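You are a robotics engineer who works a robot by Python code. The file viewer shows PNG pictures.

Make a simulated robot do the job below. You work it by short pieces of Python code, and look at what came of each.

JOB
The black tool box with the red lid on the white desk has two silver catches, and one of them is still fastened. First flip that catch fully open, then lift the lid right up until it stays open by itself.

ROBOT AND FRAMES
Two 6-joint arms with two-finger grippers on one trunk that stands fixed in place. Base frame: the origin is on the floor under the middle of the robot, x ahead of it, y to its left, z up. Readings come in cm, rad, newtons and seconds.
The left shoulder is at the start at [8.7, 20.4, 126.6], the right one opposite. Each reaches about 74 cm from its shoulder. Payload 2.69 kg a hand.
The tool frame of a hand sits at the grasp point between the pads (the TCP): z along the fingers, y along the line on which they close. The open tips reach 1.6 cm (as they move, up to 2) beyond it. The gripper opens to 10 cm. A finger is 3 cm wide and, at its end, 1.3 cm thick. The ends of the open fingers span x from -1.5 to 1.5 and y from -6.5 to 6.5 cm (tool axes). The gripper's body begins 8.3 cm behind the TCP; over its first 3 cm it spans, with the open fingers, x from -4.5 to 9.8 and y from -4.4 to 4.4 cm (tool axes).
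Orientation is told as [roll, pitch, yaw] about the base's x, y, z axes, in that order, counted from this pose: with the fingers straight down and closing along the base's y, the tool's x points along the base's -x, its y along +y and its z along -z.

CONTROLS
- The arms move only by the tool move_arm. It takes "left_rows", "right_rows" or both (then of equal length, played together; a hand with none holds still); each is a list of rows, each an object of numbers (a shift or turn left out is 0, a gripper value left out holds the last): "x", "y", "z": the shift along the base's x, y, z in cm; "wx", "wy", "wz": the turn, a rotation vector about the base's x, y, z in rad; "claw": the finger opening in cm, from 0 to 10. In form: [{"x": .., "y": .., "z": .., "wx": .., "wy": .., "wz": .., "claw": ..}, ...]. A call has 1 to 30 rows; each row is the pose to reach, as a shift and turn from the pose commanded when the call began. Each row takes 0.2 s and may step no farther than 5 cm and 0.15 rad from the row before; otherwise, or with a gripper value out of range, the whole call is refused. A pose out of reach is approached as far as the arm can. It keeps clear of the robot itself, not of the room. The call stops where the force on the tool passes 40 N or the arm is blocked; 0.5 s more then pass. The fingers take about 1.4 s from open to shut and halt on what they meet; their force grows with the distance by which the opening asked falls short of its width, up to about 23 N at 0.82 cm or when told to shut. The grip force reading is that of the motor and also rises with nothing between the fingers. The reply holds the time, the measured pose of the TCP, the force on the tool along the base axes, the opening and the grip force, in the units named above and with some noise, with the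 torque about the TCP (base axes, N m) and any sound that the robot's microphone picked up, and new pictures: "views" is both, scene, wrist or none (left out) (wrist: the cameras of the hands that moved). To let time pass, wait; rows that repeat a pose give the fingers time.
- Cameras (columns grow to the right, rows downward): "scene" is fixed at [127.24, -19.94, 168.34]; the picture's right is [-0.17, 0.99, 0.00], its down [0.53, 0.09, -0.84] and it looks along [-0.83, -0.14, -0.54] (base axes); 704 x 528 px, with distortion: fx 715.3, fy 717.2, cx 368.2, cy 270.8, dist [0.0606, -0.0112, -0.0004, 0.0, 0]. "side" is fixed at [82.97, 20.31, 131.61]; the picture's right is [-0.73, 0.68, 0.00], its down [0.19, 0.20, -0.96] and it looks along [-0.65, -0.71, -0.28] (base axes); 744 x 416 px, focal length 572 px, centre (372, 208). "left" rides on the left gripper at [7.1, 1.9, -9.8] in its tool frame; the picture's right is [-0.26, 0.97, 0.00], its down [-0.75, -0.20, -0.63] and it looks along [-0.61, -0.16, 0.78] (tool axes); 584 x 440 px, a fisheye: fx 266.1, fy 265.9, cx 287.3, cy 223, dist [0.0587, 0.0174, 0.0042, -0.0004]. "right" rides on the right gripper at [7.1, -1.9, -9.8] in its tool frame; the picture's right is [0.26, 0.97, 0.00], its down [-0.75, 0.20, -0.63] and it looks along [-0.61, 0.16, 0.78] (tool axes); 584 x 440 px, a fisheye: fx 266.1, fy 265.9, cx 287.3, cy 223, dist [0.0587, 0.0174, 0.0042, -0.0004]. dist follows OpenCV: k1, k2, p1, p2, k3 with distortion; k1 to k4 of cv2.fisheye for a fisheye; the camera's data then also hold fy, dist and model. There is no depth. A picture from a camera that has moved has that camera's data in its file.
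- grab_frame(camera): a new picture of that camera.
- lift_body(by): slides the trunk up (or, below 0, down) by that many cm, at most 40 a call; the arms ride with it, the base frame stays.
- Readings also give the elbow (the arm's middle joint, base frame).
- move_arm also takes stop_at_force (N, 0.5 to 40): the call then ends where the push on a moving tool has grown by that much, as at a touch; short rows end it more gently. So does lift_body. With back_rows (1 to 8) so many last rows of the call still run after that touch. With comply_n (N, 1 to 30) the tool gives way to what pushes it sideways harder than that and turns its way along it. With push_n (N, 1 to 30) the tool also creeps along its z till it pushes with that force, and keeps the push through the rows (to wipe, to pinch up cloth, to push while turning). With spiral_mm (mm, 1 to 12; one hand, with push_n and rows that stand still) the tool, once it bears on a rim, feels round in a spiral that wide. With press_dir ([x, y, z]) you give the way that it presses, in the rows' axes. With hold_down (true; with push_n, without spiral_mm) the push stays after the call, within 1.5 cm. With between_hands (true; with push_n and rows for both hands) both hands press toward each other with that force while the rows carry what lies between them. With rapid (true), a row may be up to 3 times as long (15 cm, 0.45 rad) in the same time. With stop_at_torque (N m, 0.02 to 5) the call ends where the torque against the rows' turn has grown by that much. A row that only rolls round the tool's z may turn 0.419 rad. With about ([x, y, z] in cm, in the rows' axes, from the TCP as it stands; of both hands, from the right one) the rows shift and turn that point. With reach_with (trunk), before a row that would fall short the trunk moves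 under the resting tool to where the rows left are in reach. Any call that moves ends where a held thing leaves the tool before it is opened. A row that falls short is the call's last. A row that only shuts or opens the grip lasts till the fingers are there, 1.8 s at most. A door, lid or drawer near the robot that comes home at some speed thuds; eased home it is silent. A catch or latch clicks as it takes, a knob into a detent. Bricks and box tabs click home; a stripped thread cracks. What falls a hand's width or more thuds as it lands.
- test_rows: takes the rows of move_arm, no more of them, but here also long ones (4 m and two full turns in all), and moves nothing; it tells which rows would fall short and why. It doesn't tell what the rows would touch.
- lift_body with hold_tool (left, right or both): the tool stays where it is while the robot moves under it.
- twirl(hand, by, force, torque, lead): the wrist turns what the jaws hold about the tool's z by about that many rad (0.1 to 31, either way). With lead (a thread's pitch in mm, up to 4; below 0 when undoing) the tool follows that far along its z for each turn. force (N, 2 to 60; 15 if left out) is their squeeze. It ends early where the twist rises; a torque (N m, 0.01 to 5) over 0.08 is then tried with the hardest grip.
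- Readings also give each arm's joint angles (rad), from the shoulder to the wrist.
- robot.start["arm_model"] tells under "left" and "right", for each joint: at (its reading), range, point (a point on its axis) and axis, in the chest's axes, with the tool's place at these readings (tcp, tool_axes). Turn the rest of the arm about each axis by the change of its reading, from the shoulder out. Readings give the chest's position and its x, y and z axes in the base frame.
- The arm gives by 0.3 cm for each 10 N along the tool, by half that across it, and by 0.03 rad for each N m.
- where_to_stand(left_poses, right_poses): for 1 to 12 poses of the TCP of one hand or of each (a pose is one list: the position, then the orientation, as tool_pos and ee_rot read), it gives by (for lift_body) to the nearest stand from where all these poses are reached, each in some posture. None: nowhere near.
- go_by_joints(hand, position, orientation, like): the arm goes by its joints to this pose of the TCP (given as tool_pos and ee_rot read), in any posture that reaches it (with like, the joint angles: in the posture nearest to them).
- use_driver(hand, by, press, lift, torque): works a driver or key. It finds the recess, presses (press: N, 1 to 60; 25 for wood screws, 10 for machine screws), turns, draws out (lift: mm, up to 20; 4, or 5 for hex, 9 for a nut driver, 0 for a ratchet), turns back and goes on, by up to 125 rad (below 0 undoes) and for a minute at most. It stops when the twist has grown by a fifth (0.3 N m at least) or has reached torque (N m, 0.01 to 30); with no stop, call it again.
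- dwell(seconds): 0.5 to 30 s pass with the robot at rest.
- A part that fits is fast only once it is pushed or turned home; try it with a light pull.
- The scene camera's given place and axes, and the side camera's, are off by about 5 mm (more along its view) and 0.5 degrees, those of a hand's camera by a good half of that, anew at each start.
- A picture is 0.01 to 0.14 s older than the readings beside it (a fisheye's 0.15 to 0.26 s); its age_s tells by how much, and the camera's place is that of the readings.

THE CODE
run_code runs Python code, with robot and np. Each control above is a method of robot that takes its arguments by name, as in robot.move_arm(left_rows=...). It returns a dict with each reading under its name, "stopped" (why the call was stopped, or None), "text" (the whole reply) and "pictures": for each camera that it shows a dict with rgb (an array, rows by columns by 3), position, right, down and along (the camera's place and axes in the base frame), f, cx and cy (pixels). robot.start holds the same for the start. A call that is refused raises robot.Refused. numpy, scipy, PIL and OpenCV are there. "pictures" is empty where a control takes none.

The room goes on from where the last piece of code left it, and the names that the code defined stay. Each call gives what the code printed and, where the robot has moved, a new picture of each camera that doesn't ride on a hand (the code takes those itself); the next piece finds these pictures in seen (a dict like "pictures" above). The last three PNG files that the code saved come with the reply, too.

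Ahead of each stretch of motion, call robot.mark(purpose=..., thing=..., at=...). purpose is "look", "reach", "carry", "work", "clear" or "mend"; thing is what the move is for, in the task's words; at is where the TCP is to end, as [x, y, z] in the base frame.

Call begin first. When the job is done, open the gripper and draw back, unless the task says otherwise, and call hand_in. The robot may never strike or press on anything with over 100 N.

Request:
begin()

```text
The code runs in /workdir/runs/start0.
t: 0.0
left_tool_pos: [48.93, -9.46, 122.27]
left_ee_rot: [-0.002, -0.001, 0.0]
left_ft_force: [-0.4, -0.3, -0.4]
left_ft_torque: [-0.02, -0.02, -0.02]
left_grip_width: 9.99
left_grasp_force: 0.0
left_joint angles: [2.004, -0.072, 0.0, 0.112, -2.672, 1.939, -2.588]
left_elbow: [31.89, 6.46, 136.85]
right_tool_pos: [30.38, -39.73, 125.28]
right_ee_rot: [0.0, 0.001, 0.0]
right_ft_force: [0.0, -0.7, 0.2]
right_ft_torque: [0.0, 0.04, 0.0]
right_grip_width: 9.98
right_grasp_force: 0.0
right_joint angles: [0.436, 2.206, 0.0, 2.051, 2.332, -1.669, 0.511]
right_elbow: [6.05, -44.21, 141.53]
trunk travel left (down, up): [-79.8, 14.2]
chest position: [0.05, 0.01, 124.04]
chest axes: [[1.0, 0.0, -0.0001], [0.0, 1.0, 0.0002], [0.0001, -0.0002, 1.0]]
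at 0 s; pictures: scene, side
```

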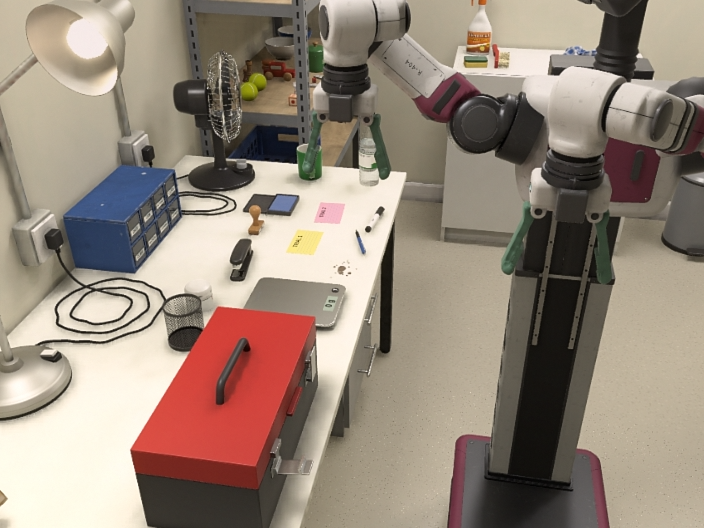

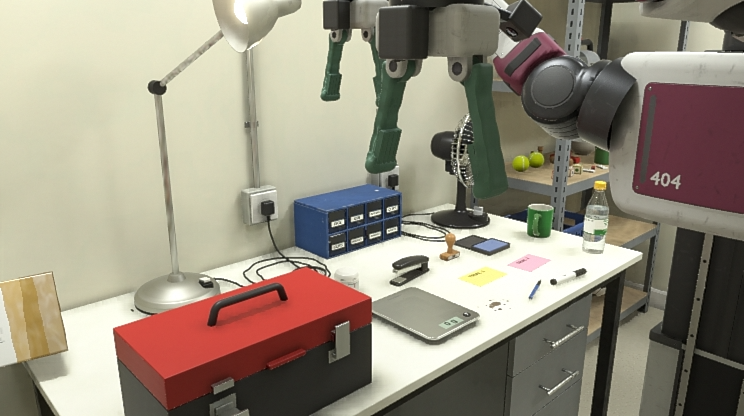

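```python
from PIL import Image
import cv2
print(robot.start.keys())
print(robot.start['arm_model'])
P={}
for c in ['scene','side','left','right']:
    r=robot.grab_frame(camera=c)
    p=r['pictures'][c]; P[c]=p
    print(c,{k:v for k,v in p.items() if k!='rgb'})
    Image.fromarray(p['rgb']).save(f'{c}0.png')
def crop(p,box,s,name):
    im=Image.fromarray(p['rgb']).crop(box); im=im.resize((int(im.width*s),int(im.height*s)),Image.BICUBIC); im.save(name)
crop(P['left'],(0,0,584,440),2,'a.png')
crop(P['scene'],(120,288,360,528),4,'b.png')
crop(P['side'],(100,256,400,416),4,'c.png')
```

```text
dict_keys(['stopped', 'text', 't', 'left_tool_pos', 'left_ee_rot', 'left_ft_force', 'left_ft_torque', 'left_grip_width', 'left_grasp_force', 'left_joint angles', 'left_elbow', 'right_tool_pos', 'right_ee_rot', 'right_ft_force', 'right_ft_torque', 'right_grip_width', 'right_grasp_force', 'right_joint angles', 'right_elbow', 'trunk travel left (down, up)', 'chest position', 'chest axes', 'pictures', 'arm_model'])
{'left': {'at': [2.00434, -0.07208, 0.0, 0.11257, -2.67262, 1.93871, -2.5878], 'range': [[-1.15192, 2.96706], [-0.40143, 2.56563], [0.0, 0.0], [0.03491, 2.51327], [-2.86234, 2.86234], [-2.00713, 2.00713], [-3.00197, 3.00197]], 'point': [[6.98, 14.83, 0.0], [8.71, 20.46, 2.58], [16.0, 16.46, 4.88], [31.86, 6.4, 12.64], [39.25, 3.3, 13.08], [48.94, -9.38, 18.88], [48.95, -9.39, 13.38]], 'axis': [[0.0, -0.9554, -0.2953], [-0.4203, -0.268, 0.8669], [0.0, 0.0, 0.0], [-0.3299, -0.8449, -0.4211], [-0.7928, 0.4901, -0.3623], [0.5259, 0.8506, -0.0003], [-0.0022, 0.0017, 1.0]], 'slides': [False, False, False, False, False, False, False], 'tcp': [48.99, -9.42, -1.62], 'tool_axes': [[-1.0, 0.0, -0.0022], [0.0, 1.0, -0.0017], [0.0022, -0.0017, -1.0]]}, 'right': {'at': [0.43668, 2.2061, 0.0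, 2.05059, 2.33141, -1.66888, 0.51051], 'range': [[-1.15192, 2.96706], [-0.40143, 2.56563], [0.0, 0.0], [0.03491, 2.51327], [-2.86234, 2.86234], [-2.00713, 2.00713], [-3.00197, 3.00197]], 'point': [[6.98, -14.77, 0.01], [7.79, -21.15, 0.18], [6.58, -28.17, 5.05], [6.27, -44.21, 17.52], [13.62, -42.38, 20.15], [30.3, -39.55, 21.73], [30.3, -39.56, 16.23]], 'axis': [[0.0, -0.9553, 0.2957], [-0.9061, -0.1251, -0.4042], [0.0, 0.0, 0.0], [-0.3995, 0.5674, 0.72], [0.8681, 0.4866, 0.0982], [0.4889, -0.8723, 0.0013], [0.0008, -0.001, -1.0]], 'slides': [False, False, False, False, False, False, False], 'tcp': [30.31, -39.57, 1.23], 'tool_axes': [[-1.0, -0.0003, -0.0008], [-0.0003, 1.0, -0.001], [0.0008, -0.001, -1.0]]}}
scene {'position': array([127.24, -19.94, 168.34]), 'right': array([-0.1698,  0.9855,  0.    ]), 'down': array([ 0.5293,  0.0912, -0.8435]), 'along': array([-0.8313, -0.1432, -0.5371]), 'f': 715.3, 'cx': 368.2, 'cy': 270.8, 'fy': 717.2, 'dist': array([ 0.0606, -0.0112, -0.0004,  0.    ,  0.    ]), 'model': 'radial', 'age_s': 0.069}
side {'position': array([ 82.97,  20.31, 131.61]), 'right': array([-0.735 ,  0.6781,  0.    ]), 'down': array([ 0.1891,  0.205 , -0.9603]), 'along': array([-0.6512, -0.7058, -0.2789]), 'f': 571.5, 'cx': 372.0, 'cy': 208.0, 'age_s': 0.101}
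left {'position': array([ 41.93,  -7.54, 132.24]), 'right': array([ 0.2568,  0.9665, -0.0012]), 'down': array([ 0.7493, -0.1984,  0.6318]), 'along': array([ 0.6104, -0.1632, -0.7752]), 'f': 266.1, 'cx': 287.3, 'cy': 223.0, 'fy': 265.9, 'dist': array([ 0.0587,  0.0174,  0.0042, -0.0004]), 'model': 'fisheye', 'age_s': 0.198}
right {'position': array([ 23.37, -41.7 , 135.07]), 'right': array([-0.2578,  0.9662, -0.0012]), 'down': array([0.7509, 0.2011, 0.6289]), 'along': array([ 0.6079,  0.1612, -0.7774]), 'f': 266.1, 'cx': 287.3, 'cy': 223.0, 'fy': 265.9, 'dist': array([ 0.0587,  0.0174,  0.0042, -0.0004]), 'model': 'fisheye', 'age_s': 0.227}
at 0 s; pictures: a.png, b.png, c.png
```

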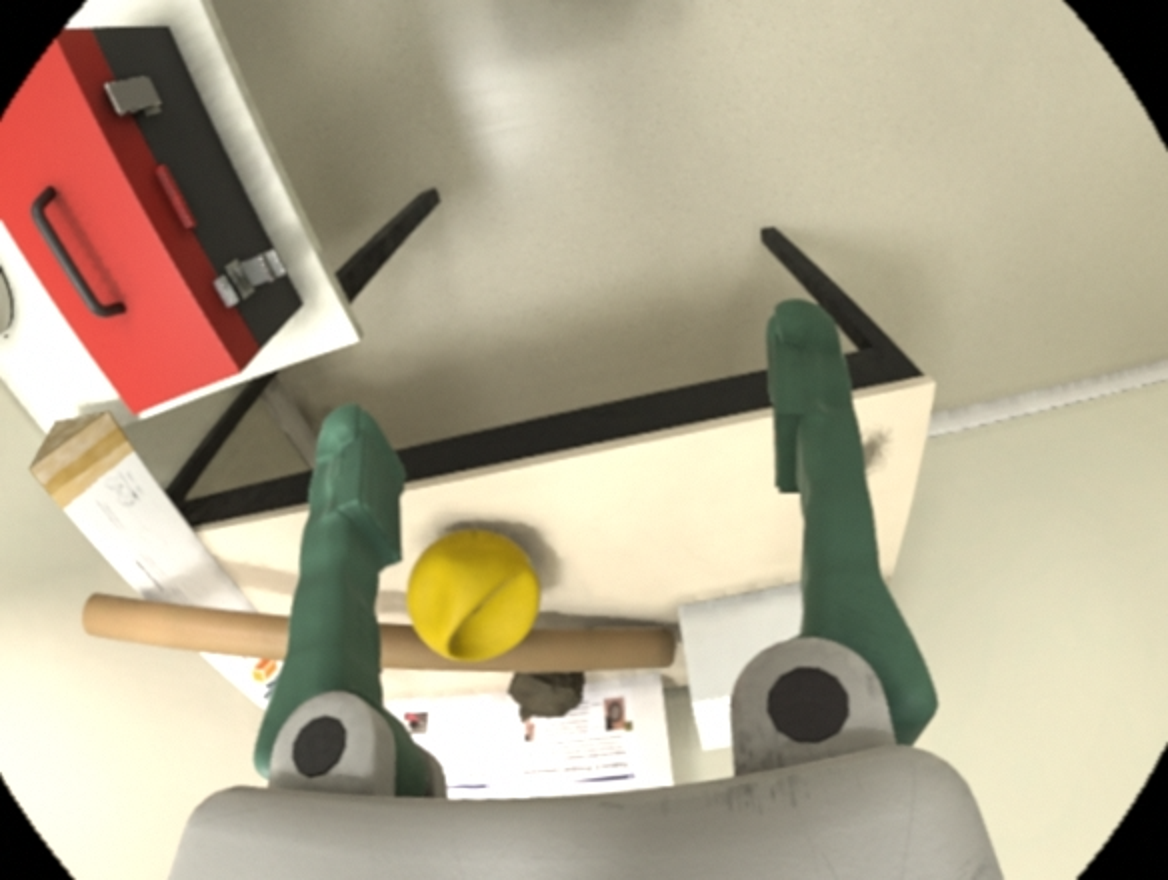

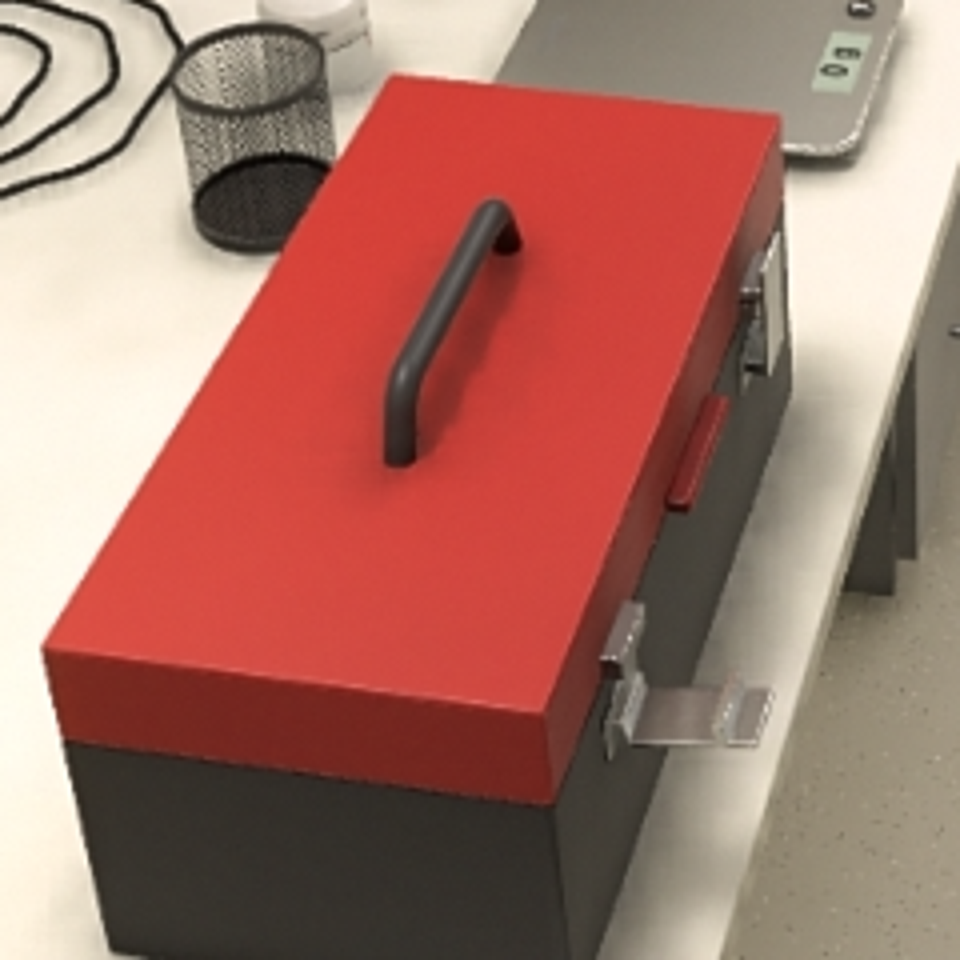

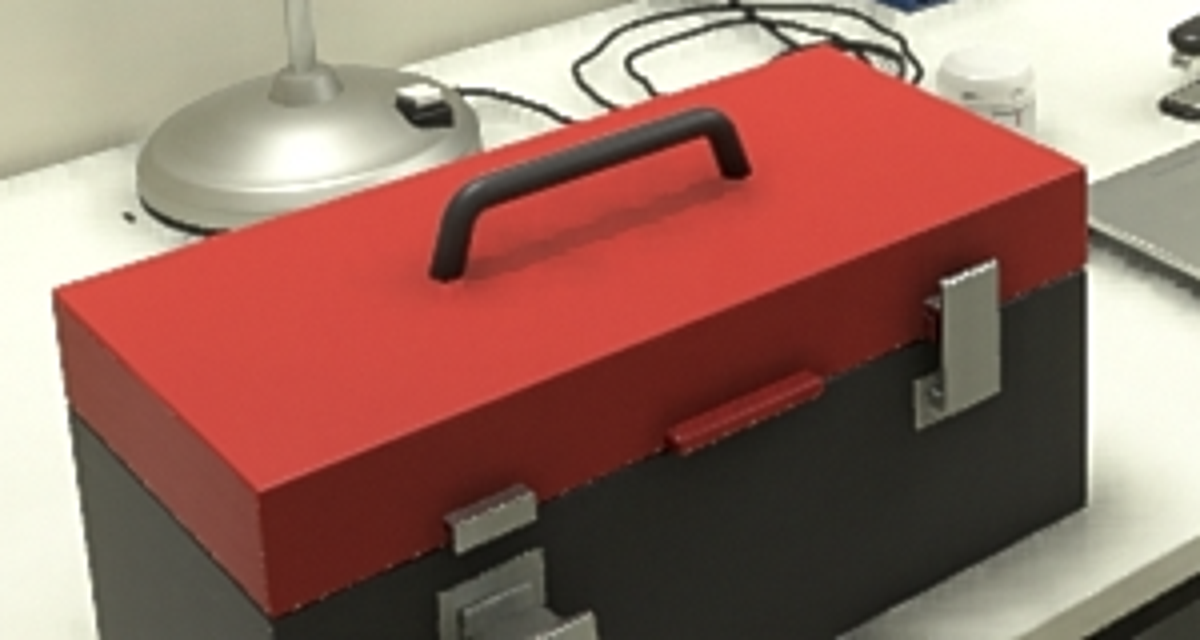

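```python
def K(p): return np.array([[p['f'],0,p['cx']],[0,p.get('fy',p['f']),p['cy']],[0,0,1.]])
def ray(p,u,v):
    pt=np.array([[[u,v]]],float)
    m=p.get('model')
    if m=='fisheye': n=cv2.fisheye.undistortPoints(pt,K(p),np.array(p['dist']))[0,0]
    elif m=='radial': n=cv2.undistortPoints(pt,K(p),np.array(p['dist']))[0,0]
    else: n=np.array([(u-p['cx'])/p['f'],(v-p['cy'])/p['f']])
    d=n[0]*np.array(p['right'])+n[1]*np.array(p['down'])+np.array(p['along'])
    return np.array(p['position']),d/np.linalg.norm(d)
def proj(p,X):
    X=np.atleast_2d(X).astype(float)-np.array(p['position'])
    C=np.stack([X@p['right'],X@p['down'],X@p['along']],1)
    m=p.get('model')
    if m=='fisheye': return cv2.fisheye.projectPoints(C[None],np.zeros(3),np.zeros(3),K(p),np.array(p['dist']))[0][0]
    if m=='radial': return cv2.projectPoints(C,np.zeros(3),np.zeros(3),K(p),np.array(p['dist']))[0][:,0]
    return C[:,:2]/C[:,2:]*p['f']+[p['cx'],p['cy']]
def tri(obs):
    A=np.zeros((3,3));b=np.zeros(3);R=[]
    for p,u,v in obs:
        o,d=ray(p,u,v);M=np.eye(3)-np.outer(d,d);A+=M;b+=M@o;R.append((o,M))
    X=np.linalg.solve(A,b)
    return X.round(2),[round(float(np.linalg.norm(M@(X-o))),2) for o,M in R]
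def S(u,v): return (P['scene'],120+(u+.5)/4-.5,288+(v+.5)/4-.5)
def D(u,v): return (P['side'],100+(u+.5)/4-.5,256+(v+.5)/4-.5)
def L(u,v): return (P['left'],(u+.5)/2-.5,(v+.5)/2-.5)
pts={'top front far(+x)':[S(545,714),D(260,493),L(239,371)],
'top back +x':[S(44,648),D(53,290),L(138,415)],
'top front -x':[S(780,116),D(1087,167),L(62,30)],
'top back -x':[S(392,75),D(825,45)],
'seam front +x':[S(553,805),D(272,617),L(258,346)],
'seam front -x':[S(783,203),D(1086,268),L(96,30)],
'bottom front -x':[S(793,395),D(1086,507),L(168,27)],
'handle foot +x':[S(401,459),D(447,275),L(120,308)],
'handle foot -x':[S(507,246),D(735,172),L(52,191)],
'catch top -x':[S(781,232),D(997,260)],
'catch top +x':[S(767,277),D(943,280)],
'catch bot +x':[S(771,375),D(946,415)],
'tab +x':[S(688,505),D(686,445),L(193,228)],
'tab -x':[S(728,400),D(824,382),L(166,165)],
}
for k,o in pts.items(): print(k,tri(o), tri(o[:2])[0])
crop(P['right'],(0,0,584,440),2,'a.png')
crop(P['scene'],(260,330,340,490),7,'b.png')
crop(P['side'],(310,305,380,375),12,'c.png')
```

```text
top front far(+x) (array([ 57.53, -48.79,  87.8 ]), [0.19, 0.09, 0.27]) [ 57.61 -48.61  87.78]
top back +x (array([ 57.87, -67.73,  88.1 ]), [0.08, 0.16, 0.12]) [ 57.66 -67.95  87.88]
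top front -x (array([ 19.87, -48.59,  87.58]), [0.23, 0.36, 0.3]) [ 19.41 -48.9   87.41]
top back -x (array([ 19.7 , -68.18,  87.66]), [0.18, 0.18]) [ 19.7  -68.18  87.66]
seam front +x (array([ 57.37, -49.02,  82.69]), [0.23, 0.14, 0.26]) [ 57.63 -48.7   82.91]
seam front -x (array([ 19.88, -48.78,  82.6 ]), [0.27, 0.38, 0.15]) [ 19.5  -48.93  82.34]
bottom front -x (array([ 19.57, -49.06,  70.13]), [0.38, 0.28, 0.4]) [ 19.48 -48.93  69.95]
handle foot +x (array([ 45.66, -58.52,  88.04]), [0.27, 0.2, 0.41]) [ 45.62 -58.42  87.83]
handle foot -x (array([ 31.7 , -58.56,  87.94]), [0.24, 0.1, 0.22]) [ 31.73 -58.46  87.87]
catch top -x (array([ 26.04, -47.35,  85.74]), [0.19, 0.19]) [ 26.04 -47.35  85.74]
catch top +x (array([ 29.2 , -47.23,  85.83]), [0.34, 0.34]) [ 29.2  -47.23  85.83]
catch bot +x (array([ 28.9 , -47.42,  79.47]), [0.13, 0.13]) [ 28.9  -47.42  79.47]
tab +x (array([ 42.04, -47.61,  83.72]), [0.15, 0.47, 0.44]) [ 41.48 -47.82  83.12]
tab -x (array([ 35.25, -47.57,  83.5 ]), [0.15, 0.25, 0.11]) [ 34.96 -47.73  83.28]
at 0 s; pictures: a.png, b.png, c.png
```

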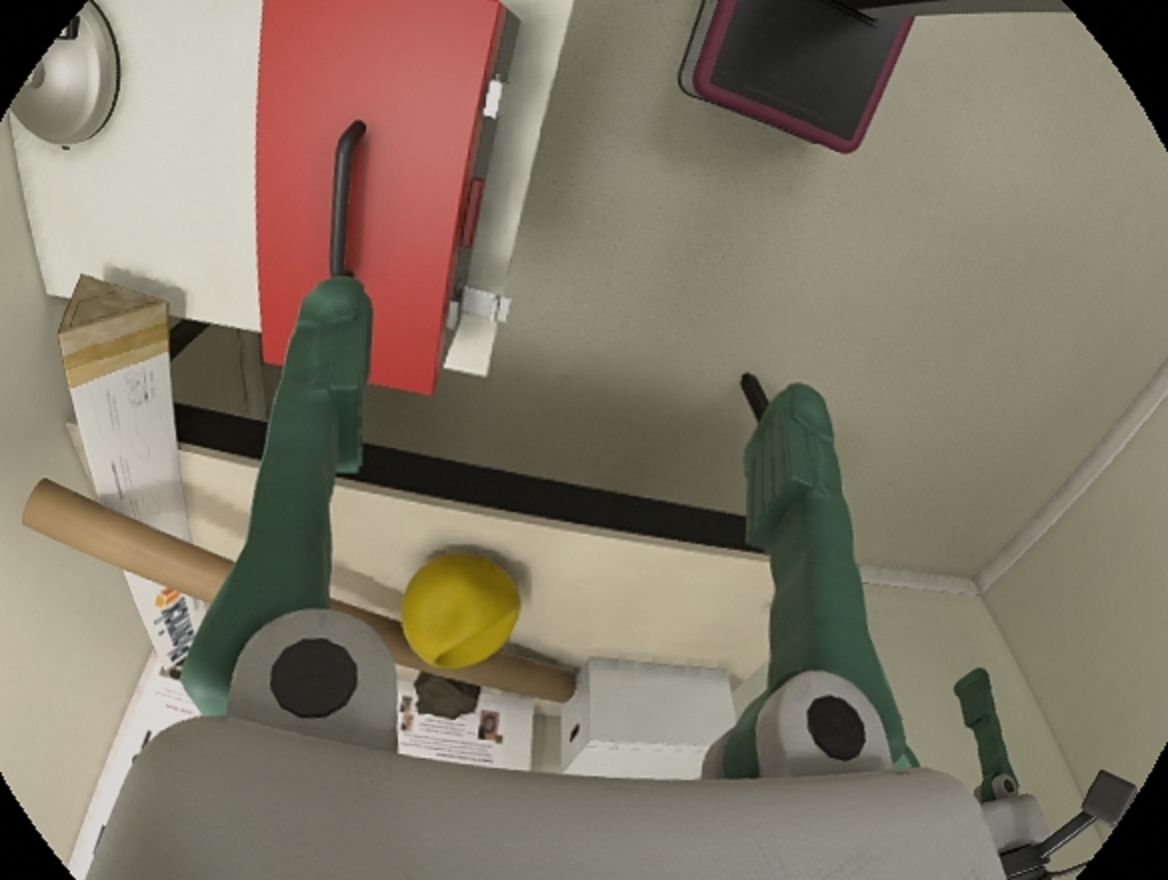

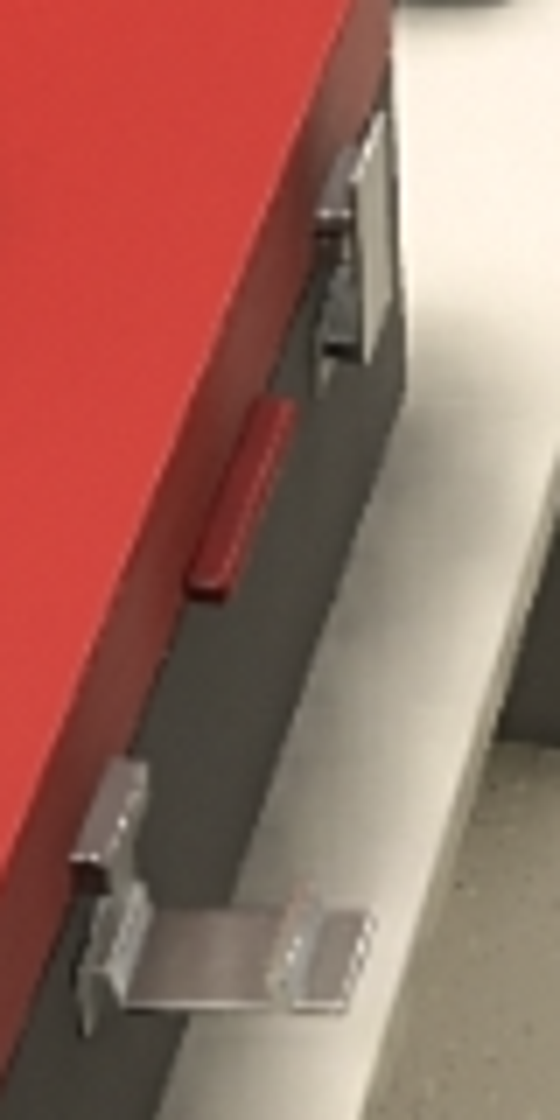

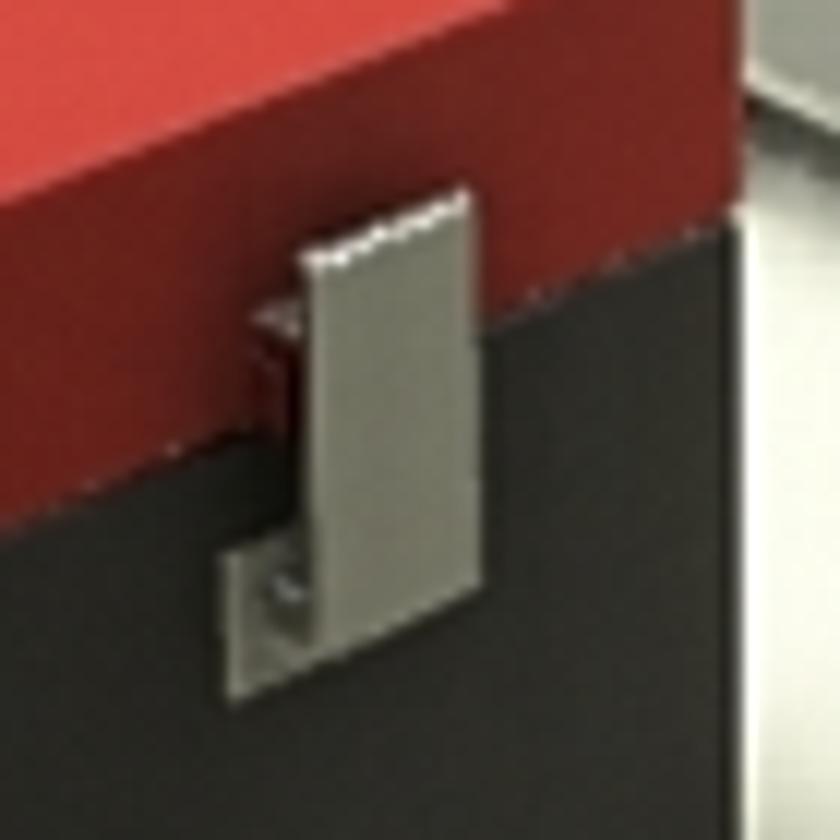

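```python
def avg(c,n=8):
    ps=[robot.grab_frame(camera=c)['pictures'][c] for _ in range(n)]
    p=dict(ps[-1]); p['rgb']=np.mean([q['rgb'].astype(float) for q in ps],0).round().astype(np.uint8)
    for k in ['position','right','down','along']: p[k]=np.mean([q[k] for q in ps],0)
    return p
for c in P: P[c]=avg(c)
crop(P['side'],(300,0,540,210),4,'a.png')
crop(P['left'],(30,20,170,190),6,'b.png')
crop(P['right'],(190,0,300,200),6,'c.png')
```

```text
at 0 s; pictures: a.png, b.png, c.png
```

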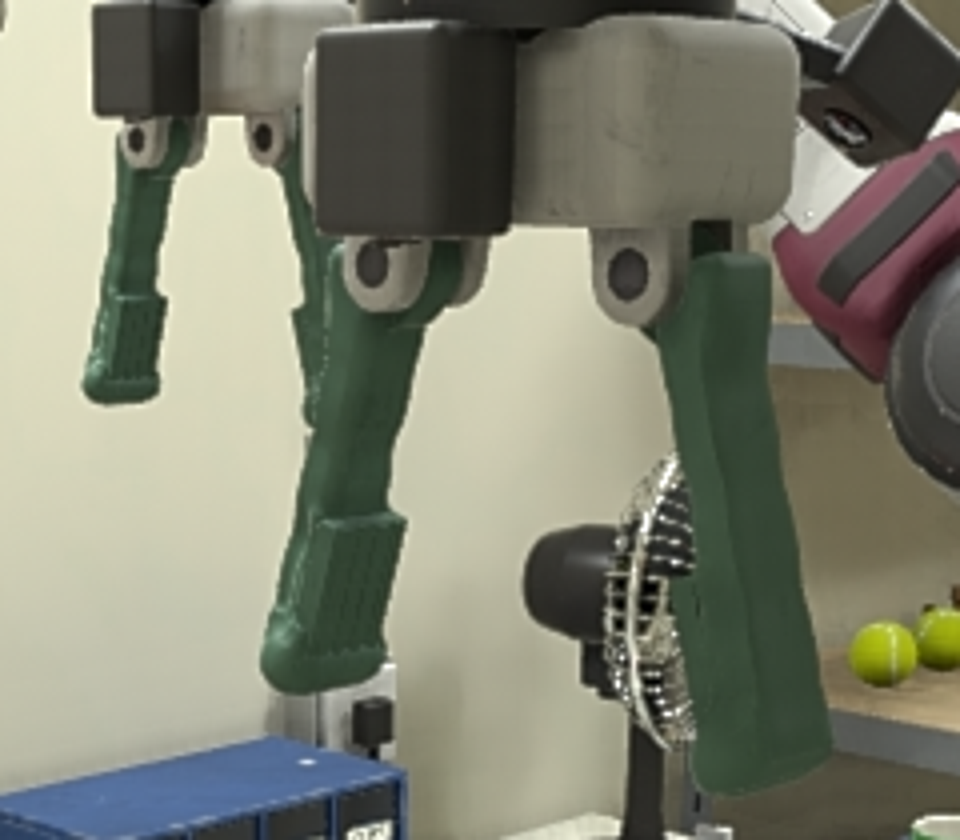

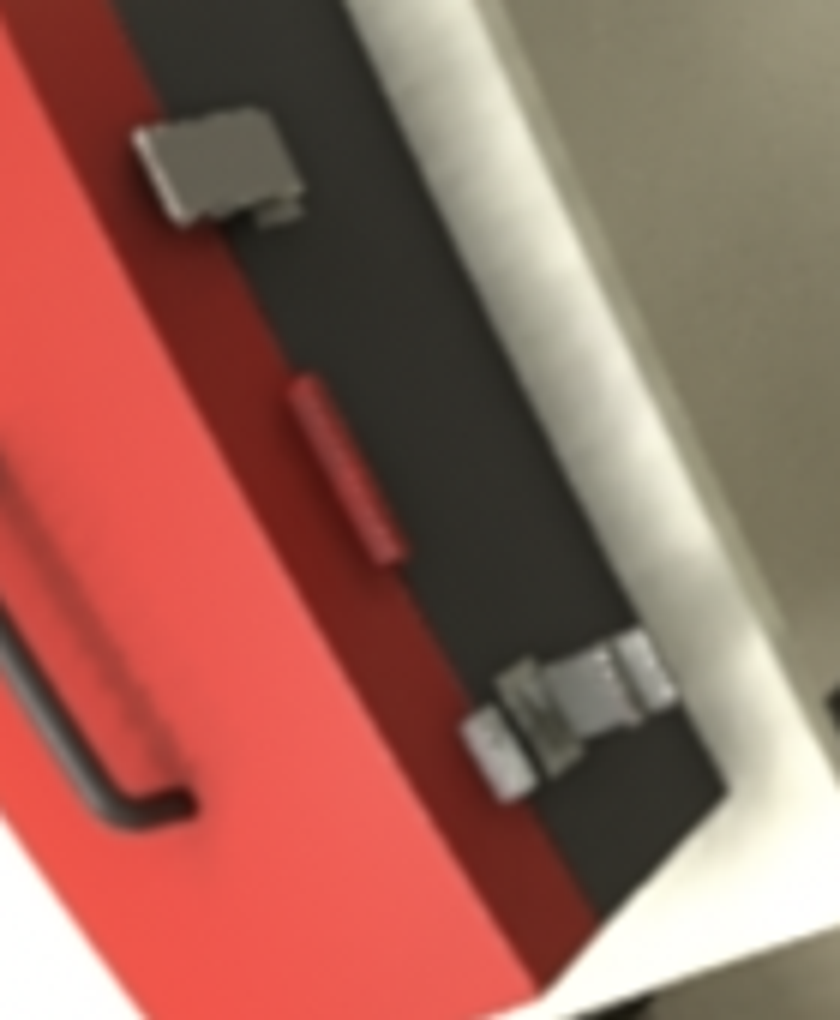

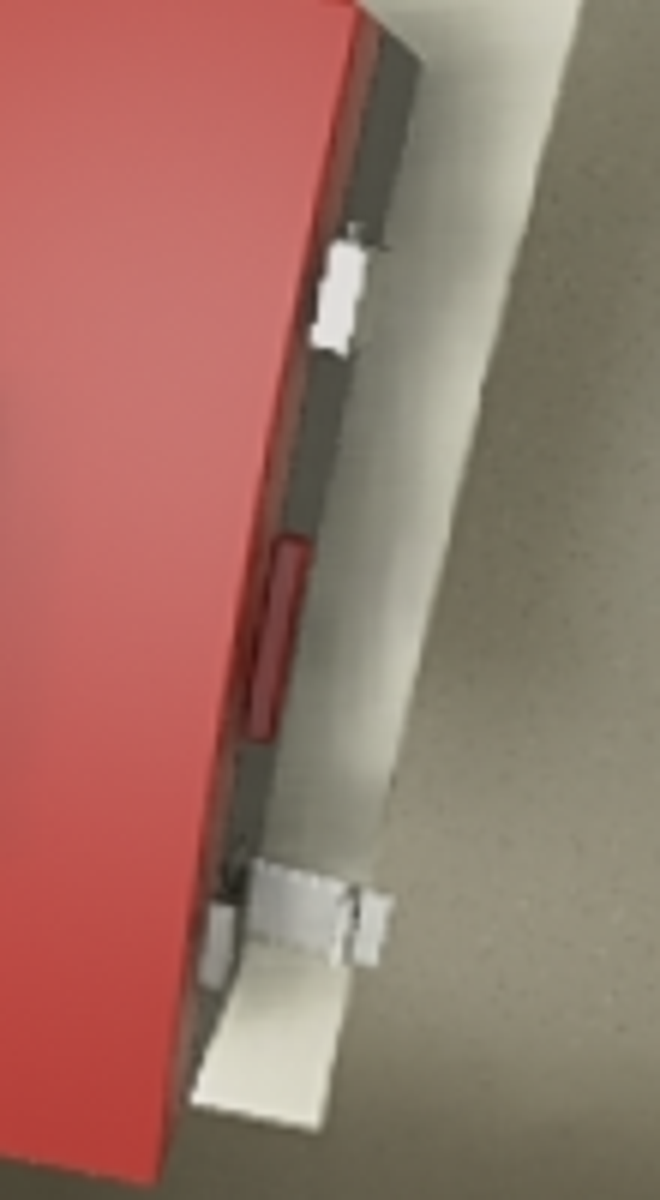

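```python
def cr(c,x0,y0,s): return lambda u,v:(P[c],x0+(u+.5)/s-.5,y0+(v+.5)/s-.5)
R2=cr('right',0,0,2);R6=cr('right',190,0,6);L6=cr('left',30,20,6);S7=cr('scene',260,330,7);D12=cr('side',310,305,12)
pts={'top front +x':[S(545,714),D(260,493),L6(541,996),R6(158,1187)],
'top back +x':[S(44,648),D(53,290),L(138,415),R2(264,362)],
'top front -x':[S(780,116),D(1087,167),L(62,30),R6(358,6)],
'top back -x':[S(392,75),D(825,45)],
'seam front +x':[S(553,805),D(272,617),L6(600,925)],
'seam back +x':[S(64,741),D(72,411)],
'seam front -x':[S(783,203),D12(741,213),L(96,30)],
'bottom front -x':[S(793,395),D(1086,507),L(168,27),R6(423,62)],
'bottom front +x':[L6(729,792),R6(189,1102)],
'handle foot +x':[S(401,459),D(447,275),L6(190,803)],
'handle foot -x':[S(507,246),D(735,172),L(52,191),R2(359,127)],
'catch top -x':[S7(386,113),D12(470,195),L6(143,128),R6(367,243)],
'catch top +x':[S7(362,180),D12(314,263),L6(187,222),R6(346,355)],
'catch bot +x':[S7(369,362),D12(321,655),L6(303,190)],
'catch bot -x':[S7(392,298),D12(484,584),L6(260,108)],
'tab top +x':[S7(226,586),L6(398,566),R6(273,742)],
'tab top -x':[S7(296,402),L6(315,372),R6(309,537)],
'open tip +x':[S7(346,1006),L6(678,696),R6(378,966)],
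'open tip -x':[S7(374,911),L6(643,628),R6(393,895)],
'open base +x':[S7(126,1003),L6(580,738),R6(243,938)],
'desk corner':[L(360,340),R6(322,1130)],
}
from scipy.optimize import least_squares
from scipy.spatial.transform import Rotation as Rot
def adj(p,d):
    q=dict(p);Rm=Rot.from_rotvec(d[3:]).as_matrix()
    q['position']=p['position']+d[:3]
    for k in ['right','down','along']: q[k]=Rm@p[k]
    return q
def BA(pts):
    cams=[]
    for o in pts.values():
        for p,_,_ in o:
            if not any(p is c for c in cams): cams.append(p)
    X0=np.array([tri(o)[0] for o in pts.values()]);n=len(cams)
    def res(x):
        cs=[adj(c,x[6*i:6*i+6]) for i,c in enumerate(cams)];X=x[6*n:].reshape(-1,3);r=[]
        for i,c in enumerate(cams):
            s=0.55 if c.get('model')=='fisheye' else 1
            r+=list(x[6*i:6*i+3]/(0.35*s))+list(x[6*i+3:6*i+6]/(0.006*s))
        for Xi,o in zip(X,pts.values()):
            for p,u,v in o:
                i=[k for k,c in enumerate(cams) if c is p][0]
                r+=list((proj(cs[i],Xi)[0]-[u,v])/0.5)
        return np.array(r)
    s=least_squares(res,np.r_[np.zeros(6*n),X0.ravel()],loss='soft_l1')
    X=s.x[6*n:].reshape(-1,3)
    for k,x in zip(pts,X): print(k,x.round(2))
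    print(s.x[:6*n].reshape(-1,6).round(3), np.sqrt(np.mean(s.fun**2)))
    return cams,s.x[:6*n].reshape(-1,6),dict(zip(pts,X))
cams,dd,G=BA(pts)
print('lamp head',tri([(P['scene'],87,40),(P['side'],250,8)]))
print('lamp rim low',tri([(P['scene'],95,95),(P['side'],243,51)]))
print('lamp base',tri([(P['scene'],8,362),(P['side'],176,275)]))
def onz(p,u,v,z):
    o,d=ray(p,u,v);return (o+d*(z-o[2])/d[2]).round(2)
print('pen cup',onz(P['scene'],186,338,70),'desk edge',onz(P['scene'],300,527,70),onz(P['scene'],405,175,70))
```

```text
top front +x [ 57.44 -48.73  87.95]
top back +x [ 57.5  -68.1   88.08]
top front -x [ 19.37 -48.96  87.52]
top back -x [ 19.36 -68.44  87.68]
seam front +x [ 57.4  -48.89  83.01]
seam back +x [ 57.29 -68.37  82.59]
seam front -x [ 19.55 -48.92  82.55]
bottom front -x [ 19.4  -49.04  70.15]
bottom front +x [ 61.85 -49.67  74.68]
handle foot +x [ 45.46 -58.55  88.  ]
handle foot -x [ 31.44 -58.67  87.92]
catch top -x [ 25.66 -47.62  85.65]
catch top +x [ 28.85 -47.45  85.86]
catch bot +x [ 28.75 -47.56  79.63]
catch bot -x [ 25.57 -47.75  79.34]
tab top +x [ 41.84 -47.72  83.9 ]
tab top -x [ 34.86 -47.74  83.48]
open tip +x [ 50.81 -42.66  80.23]
open tip -x [ 47.92 -42.71  80.18]
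open base +x [ 51.04 -47.86  79.68]
desk corner [ 64.92 -43.83  70.37]
[[ 0.252  0.014  0.1   -0.001  0.003  0.   ]
 [-0.419 -0.238 -0.166 -0.004 -0.006 -0.001]
 [-0.135  0.103  0.136  0.001  0.    -0.002]
 [ 0.176 -0.036 -0.109 -0.    -0.     0.001]] 3.6492398687471463
lamp head (array([ 20.24, -83.25, 137.74]), [0.33, 0.33])
lamp rim low (array([ 22.75, -82.51, 129.73]), [0.23, 0.23])
lamp base (array([  29.75, -108.83,   76.3 ]), [0.03, 0.03])
pen cup [  9.26 -81.36  70.  ] desk edge [ 53.43 -43.95  70.  ] [-83.67 -44.2   70.  ]
at 0 s; pictures: none, as the robot has not moved
```

```python
pts.pop('bottom front +x')
cams,dd,G=BA(pts)
AM=robot.start['arm_model']['right']
def fk(q,zc=124.04,AM=AM):
    Rm=np.eye(3);t=np.zeros(3);J=[]
    for i in range(7):
        a=np.array(AM['axis'][i]);p=np.array(AM['point'][i])
        J.append(Rm@p+t+[0.05,0,zc])
        if i==2: continue
        Ri=Rot.from_rotvec(a*(q[i]-AM['at'][i])).as_matrix()
        t=t+Rm@(p-Ri@p);Rm=Rm@Ri
    return Rm@AM['tcp']+t+[0.05,0,zc],Rm@np.array(AM['tool_axes']).T,np.array(J)
lo=np.array(AM['range'])[:,0];hi=np.array(AM['range'])[:,1];ix=[0,1,3,4,5,6]
def ik(p,Rm,q0,zc):
    def f(x):
        q=np.zeros(7);q[ix]=x;a,b,_=fk(q,zc)
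        return np.r_[a-p,20*Rot.from_matrix(b@Rm.T).as_rotvec()]
    s=least_squares(f,np.clip(np.array(q0)[ix],lo[ix]+1e-4,hi[ix]-1e-4),bounds=(lo[ix],hi[ix]),max_nfev=60)
    q=np.zeros(7);q[ix]=s.x
    return q,np.linalg.norm(s.fun)
def allik(p,Rm,zc,n=25):
    out=[];rng=np.random.default_rng(0)
    for _ in range(n):
        q,e=ik(p,Rm,rng.uniform(lo,hi),zc)
        if e<0.05 and not any(np.abs(q-o).max()<0.05 for o in out): out.append(q)
    return out
R0=np.diag([-1.,1,-1])
def Rx(a): return Rot.from_rotvec([np.radians(a),0,0]).as_matrix()
def Ry(a): return Rot.from_rotvec([0,np.radians(a),0]).as_matrix()
def Rz(a): return Rot.from_rotvec([0,0,np.radians(a)]).as_matrix()
np.set_printoptions(suppress=True,precision=2,linewidth=150)
for zc in [124,110]:
  for name,p,Rm in [('catch cam+y',[27.3,-46.8,85],Rx(-20)@Rz(-90)@R0),('catch cam-y',[27.3,-46.8,85],Rx(-20)@Rz(90)@R0),
   ('tab cam-x',[38,-46.5,83],Rx(-90)@R0),('tab cam+x',[38,-46.5,83],Rx(-90)@Rz(180)@R0),('end cam-x',[38,-72.5,103.5],Rx(-40)@R0)]:
    print(zc,name,Rm[:,2],Rm[:,0])
    for q in allik(np.array(p),Rm,zc): print('   ',q,'elbow',fk(q,zc)[2][3])
```

```text
top front +x [ 57.44 -48.72  87.95]
top back +x [ 57.51 -68.09  88.08]
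top front -x [ 19.38 -48.96  87.51]
top back -x [ 19.37 -68.44  87.67]
seam front +x [ 57.41 -48.88  83.  ]
seam back +x [ 57.3  -68.37  82.59]
seam front -x [ 19.56 -48.92  82.55]
bottom front -x [ 19.41 -49.04  70.15]
handle foot +x [ 45.47 -58.55  87.99]
handle foot -x [ 31.45 -58.67  87.92]
catch top -x [ 25.67 -47.62  85.65]
catch top +x [ 28.86 -47.45  85.86]
catch bot +x [ 28.76 -47.56  79.63]
catch bot -x [ 25.57 -47.75  79.34]
tab top +x [ 41.85 -47.71  83.91]
tab top -x [ 34.87 -47.74  83.48]
open tip +x [ 50.82 -42.66  80.23]
open tip -x [ 47.93 -42.7   80.18]
open base +x [ 51.05 -47.85  79.68]
desk corner [ 64.93 -43.82  70.37]
[[ 0.259  0.016  0.098 -0.     0.003  0.   ]
 [-0.416 -0.233 -0.164 -0.004 -0.006 -0.001]
 [-0.12   0.089  0.118  0.002  0.001 -0.002]
 [ 0.154 -0.027 -0.094 -0.001 -0.001  0.   ]] 0.9383575132186133
124 catch cam+y [ 0.   -0.34 -0.94] [-0.    0.94 -0.34]
    [-0.22  1.05  0.    1.81 -2.46  1.54 -1.41] elbow [  4.79 -46.12 109.57]
    [-0.23  0.61  0.    2.04  0.26 -1.8   1.7 ] elbow [  3.13 -37.66 100.57]
124 catch cam-y [ 0.   -0.34 -0.94] [-0.   -0.94  0.34]
    [-0.23  0.61  0.    2.04  0.26 -1.8  -1.44] elbow [  3.15 -37.66 100.57]
    [-0.22  1.05  0.    1.81 -2.46  1.54  1.74] elbow [  4.8  -46.12 109.56]
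124 tab cam-x [ 0. -1. -0.] [-1.  0.  0.]
    [ 0.34  0.13  0.    0.42 -1.43 -1.51  0.81] elbow [ 19.74 -24.15  98.03]
    [ 0.26  0.16  0.    1.05  1.74  1.56 -2.88] elbow [ 17.47 -25.33  97.26]
124 tab cam+x [ 0. -1. -0.] [ 1. -0.  0.]
    [ 0.34  0.13  0.    0.42 -1.43 -1.51 -2.33] elbow [ 19.75 -24.15  98.03]
    [0.26 0.16 0.   1.05 1.74 1.56 0.26] elbow [ 17.47 -25.33  97.26]
124 end cam-x [ 0.   -0.64 -0.77] [-1.  0.  0.]
    [ 0.4   1.1   0.    1.1   0.35 -1.5  -0.33] elbow [ 18.08 -46.02 113.65]
    [ 0.43  1.32  0.    0.85 -2.59  1.36  2.58] elbow [ 16.66 -48.26 119.47]
110 catch cam+y [ 0.   -0.34 -0.94] [-0.    0.94 -0.34]
    [-0.29  1.7   0.    2.   -1.89  1.4  -1.13] elbow [  7.7  -49.88 113.14]
    [-0.76  2.27  0.    1.95 -1.62  0.75 -0.99] elbow [ 15.52 -44.45 124.33]
    [-0.6   1.86  0.    2.43  1.06 -1.24  2.53] elbow [  8.12 -49.09 117.18]
    [-0.45  1.64  0.    2.44  1.05 -1.48  2.42] elbow [  5.84 -49.99 111.8 ]
110 catch cam-y [ 0.   -0.34 -0.94] [-0.   -0.94  0.34]
    [-0.45  1.64  0.    2.44  1.05 -1.48 -0.72] elbow [  5.81 -50.   111.66]
    [-0.29  1.69  0.    2.   -1.89  1.4   2.01] elbow [  7.7  -49.89 113.11]
    [-0.6   1.87  0.    2.43  1.06 -1.23 -0.61] elbow [  8.19 -49.05 117.3 ]
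110 tab cam-x [ 0. -1. -0.] [-1.  0.  0.]
    [0.11 0.23 0.   1.84 1.78 1.66 2.78] elbow [ 13.05 -27.55  82.44]
    [ 0.15  0.16  0.    1.33 -1.41 -1.58  0.1 ] elbow [ 14.29 -25.65  82.35]
110 tab cam+x [ 0. -1. -0.] [ 1. -0.  0.]
    [ 0.11  0.23  0.    1.84  1.78  1.66 -0.37] elbow [ 13.05 -27.55  82.44]
110 end cam-x [ 0.   -0.64 -0.77] [-1.  0.  0.]
    [ 0.68  1.26  0.    1.08  0.37 -1.74 -0.52] elbow [ 20.84 -46.82 106.79]
    [ 0.73  1.47  0.    0.83 -2.64  1.6   2.38] elbow [ 17.84 -48.28 112.06]
    [-1.05  2.53  0.    1.04  2.14 -0.79 -0.2 ] elbow [ 22.12 -40.69 123.73]
at 0 s; pictures: none, as the robot has not moved
```

```python
cur={'p':np.array(robot.start['right_tool_pos']),'R':R0.copy(),'w':10.}
def rows_of(path):
    out=[]
    for p,Rm,w in path:
        d=p-cur['p'];rv=Rot.from_matrix(Rm@cur['R'].T).as_rotvec()
        r=dict(x=d[0],y=d[1],z=d[2],wx=rv[0],wy=rv[1],wz=rv[2])
        if w is not None: r['claw']=w
        out.append({k:float(v) for k,v in r.items()})
    return out
def tipoff(w,s=-1): return np.array([0,s*(w/2+.65),1.33])
def tcp_for_tip(c,Rm,w,s=-1): return np.array(c,float)-Rm@tipoff(w,s)
def sm(t): return t*t*(3-2*t)
W=3.0;Rc=Rx(-20)@R0
ph=tcp_for_tip([27.25,-47.9,89.6],Rc,W);print(ph)
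N=16
pathA=[(cur['p']+(ph-cur['p'])*sm(t),Rx(-20*sm(t))@R0,W) for t in np.arange(1,N+1)/N]
print(robot.test_rows(right_rows=rows_of(pathA))['text'])
def sim(path,q,zc=124.04,every=1):
    for i,(p,Rm,w) in enumerate(path):
        q,e=ik(p,Rm,q,zc)
        if i%every==0 or e>.05: print(p,q,round(e,2),fk(q,zc)[2][3])
    return q
q=sim(pathA,robot.start['right_joint angles'])
p1=tcp_for_tip([27.25,-43.2,80],Rx(-40)@R0,W)
pb=[(ph+(p1-ph)*t,Rx(-20-20*t)@R0,W) for t in np.arange(1,5)/4]
p2=np.array([38,-46.8,84.3])
pb+=[(p1+(p2-p1)*t,Rx(-40-42*t)@R0,W) for t in np.arange(1,7)/6]
pb+=[(np.array([38,-68.3,82.7])+Rx(105*t)@[0,21.5,.5],Rx(-82+30*t)@R0,W) for t in np.arange(1,11)/10]
print();q=sim(pb,q)
```

```text
[ 27.25 -45.42  90.11]
right hand would fall short: row 2, 3, 4, 5, 6, 7, 8, 9, 10, 11, 12, 13, 14, 15, 16 (row 2: the arm can't take that pose from this posture; short by 1.2 cm and 0.017 rad; another posture of the arm reaches the last pose; with reach_with the robot looks for a place from which the rows are in reach)
[ 30.34 -39.79 124.89] [ 0.51  2.11  0.    2.07  2.28 -1.75  0.58] 0.08 [  7.09 -45.7  139.45]
[ 30.25 -39.97 123.77] [ 0.47  2.11  0.    2.09  2.26 -1.73  0.58] 0.46 [  7.29 -45.71 139.44]
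[ 30.09 -40.26 122.03] [ 0.41  2.11  0.    2.13  2.22 -1.69  0.6 ] 0.98 [  7.62 -45.73 139.39]
[ 29.89 -40.62 119.79] [ 0.34  2.1   0.    2.18  2.17 -1.63  0.62] 1.54 [  8.08 -45.81 139.23]
[ 29.65 -41.05 117.12] [ 0.24  2.09  0.    2.24  2.09 -1.56  0.65] 2.02 [  8.65 -46.   138.86]
[ 29.39 -41.53 114.15] [ 0.13  2.07  0.    2.3   1.98 -1.5   0.7 ] 2.34 [  9.26 -46.37 138.11]
[ 29.11 -42.05 110.98] [ 0.01  2.03  0.    2.36  1.84 -1.44  0.76] 2.38 [  9.75 -46.99 136.79]
[ 28.81 -42.58 107.7 ] [-0.12  1.97  0.    2.41  1.66 -1.4   0.83] 2.1 [  9.86 -47.83 134.84]
[ 28.52 -43.11 104.42] [-0.25  1.89  0.    2.45  1.46 -1.37  0.88] 1.45 [  9.38 -48.67 132.55]
[ 28.24 -43.62 101.24] [-0.39  1.82  0.    2.47  1.28 -1.33  0.91] 0.44 [  8.34 -49.29 130.48]
[ 27.98 -44.1   98.27] [-0.27  1.39  0.    2.46  1.07 -1.73  0.77] 0.0 [  5.54 -49.52 118.58]
[ 27.74 -44.53  95.61] [-0.23  1.09  0.    2.41  0.84 -1.93  0.61] 0.0 [  4.7  -46.76 110.78]
[ 27.54 -44.9   93.36] [-0.22  0.91  0.    2.35  0.64 -2.    0.45] 0.0 [  4.26 -43.87 106.35]
[ 27.38 -45.18  91.63] [-0.21  0.8   0.    2.29  0.5  -2.    0.34] 0.0 [  3.96 -41.77 103.98]
[ 27.29 -45.36  90.51] [-0.21  0.74  0.    2.26  0.42 -1.99  0.28] 0.0 [  3.76 -40.53 102.82]
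[ 27.25 -45.42  90.11] [-0.22  0.72  0.    2.24  0.39 -1.98  0.26] 0.0 [  3.69 -40.12 102.46]

[ 27.25 -44.24  87.5 ] [-0.18  0.45  0.    2.14  0.01 -1.96  0.03] 0.0 [  4.26 -33.78  98.18]
[ 27.25 -43.06  84.88] [-0.18  0.26  0.    2.02 -0.27 -1.83 -0.08] 0.0 [  4.27 -28.7   96.28]
[ 27.25 -41.88  82.26] [-0.19  0.12  0.    1.88 -0.49 -1.67 -0.09] 0.0 [  4.07 -24.73  95.52]
[ 27.25 -40.7   79.64] [-0.2   0.02  0.    1.72 -0.67 -1.51 -0.02] 0.0 [  3.98 -21.82  95.32]
[ 29.04 -41.72  80.41] [-0.14  0.02  0.    1.61 -0.8  -1.48  0.04] 0.0 [  5.66 -21.85  95.2 ]
[ 30.83 -42.73  81.19] [-0.08  0.03  0.    1.49 -0.92 -1.45  0.12] 0.0 [  7.4  -22.14  95.18]
[ 32.62 -43.75  81.97] [-0.02  0.05  0.    1.35 -1.03 -1.44  0.2 ] 0.0 [  9.27 -22.63  95.28]
[ 34.42 -44.77  82.75] [ 0.05  0.07  0.    1.19 -1.13 -1.44  0.3 ] 0.0 [ 11.33 -23.24  95.54]
[ 36.21 -45.78  83.52] [ 0.13  0.1   0.    1.02 -1.23 -1.45  0.41] 0.0 [ 13.66 -23.91  96.02]
[ 38.  -46.8  84.3] [ 0.22  0.13  0.    0.81 -1.32 -1.46  0.54] 0.0 [ 16.41 -24.56  96.83]
[ 38.   -47.25  87.11] [ 0.17  0.14  0.    1.05 -1.24 -1.48  0.34] 0.0 [ 14.97 -25.09  96.48]
[ 38.   -48.41  90.87] [ 0.15  0.19  0.    1.27 -1.14 -1.52  0.14] 0.0 [ 14.33 -26.37  96.52]
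[ 38.   -50.23  94.36] [ 0.16  0.27  0.    1.44 -1.01 -1.59 -0.02] 0.0 [ 14.51 -28.52  97.06]
[ 38.   -52.66  97.46] [ 0.17  0.38  0.    1.55 -0.85 -1.66 -0.13] 0.0 [ 15.04 -31.51  98.2 ]
[ 38.   -55.61 100.06] [ 0.19  0.51  0.    1.62 -0.67 -1.73 -0.18] 0.0 [ 15.48 -35.06 100.06]
[ 38.   -58.98 102.08] [ 0.2   0.67  0.    1.63 -0.46 -1.76 -0.18] 0.0 [ 15.56 -38.65 102.55]
[ 38.   -62.67 103.46] [ 0.21  0.81  0.    1.59 -0.26 -1.74 -0.15] 0.0 [ 15.36 -41.74 105.39]
[ 38.   -66.55 104.13] [ 0.22  0.93  0.    1.48 -0.09 -1.65 -0.14] 0.0 [ 15.31 -43.9  108.06]
[ 38.   -70.49 104.09] [ 0.27  1.    0.    1.32  0.03 -1.53 -0.17] 0.0 [ 15.95 -45.02 110.11]
[ 38.   -74.35 103.34] [ 0.36  1.03  0.    1.07  0.09 -1.36 -0.26] 0.0 [ 17.81 -45.16 111.63]
at 0 s; pictures: scene, side
```

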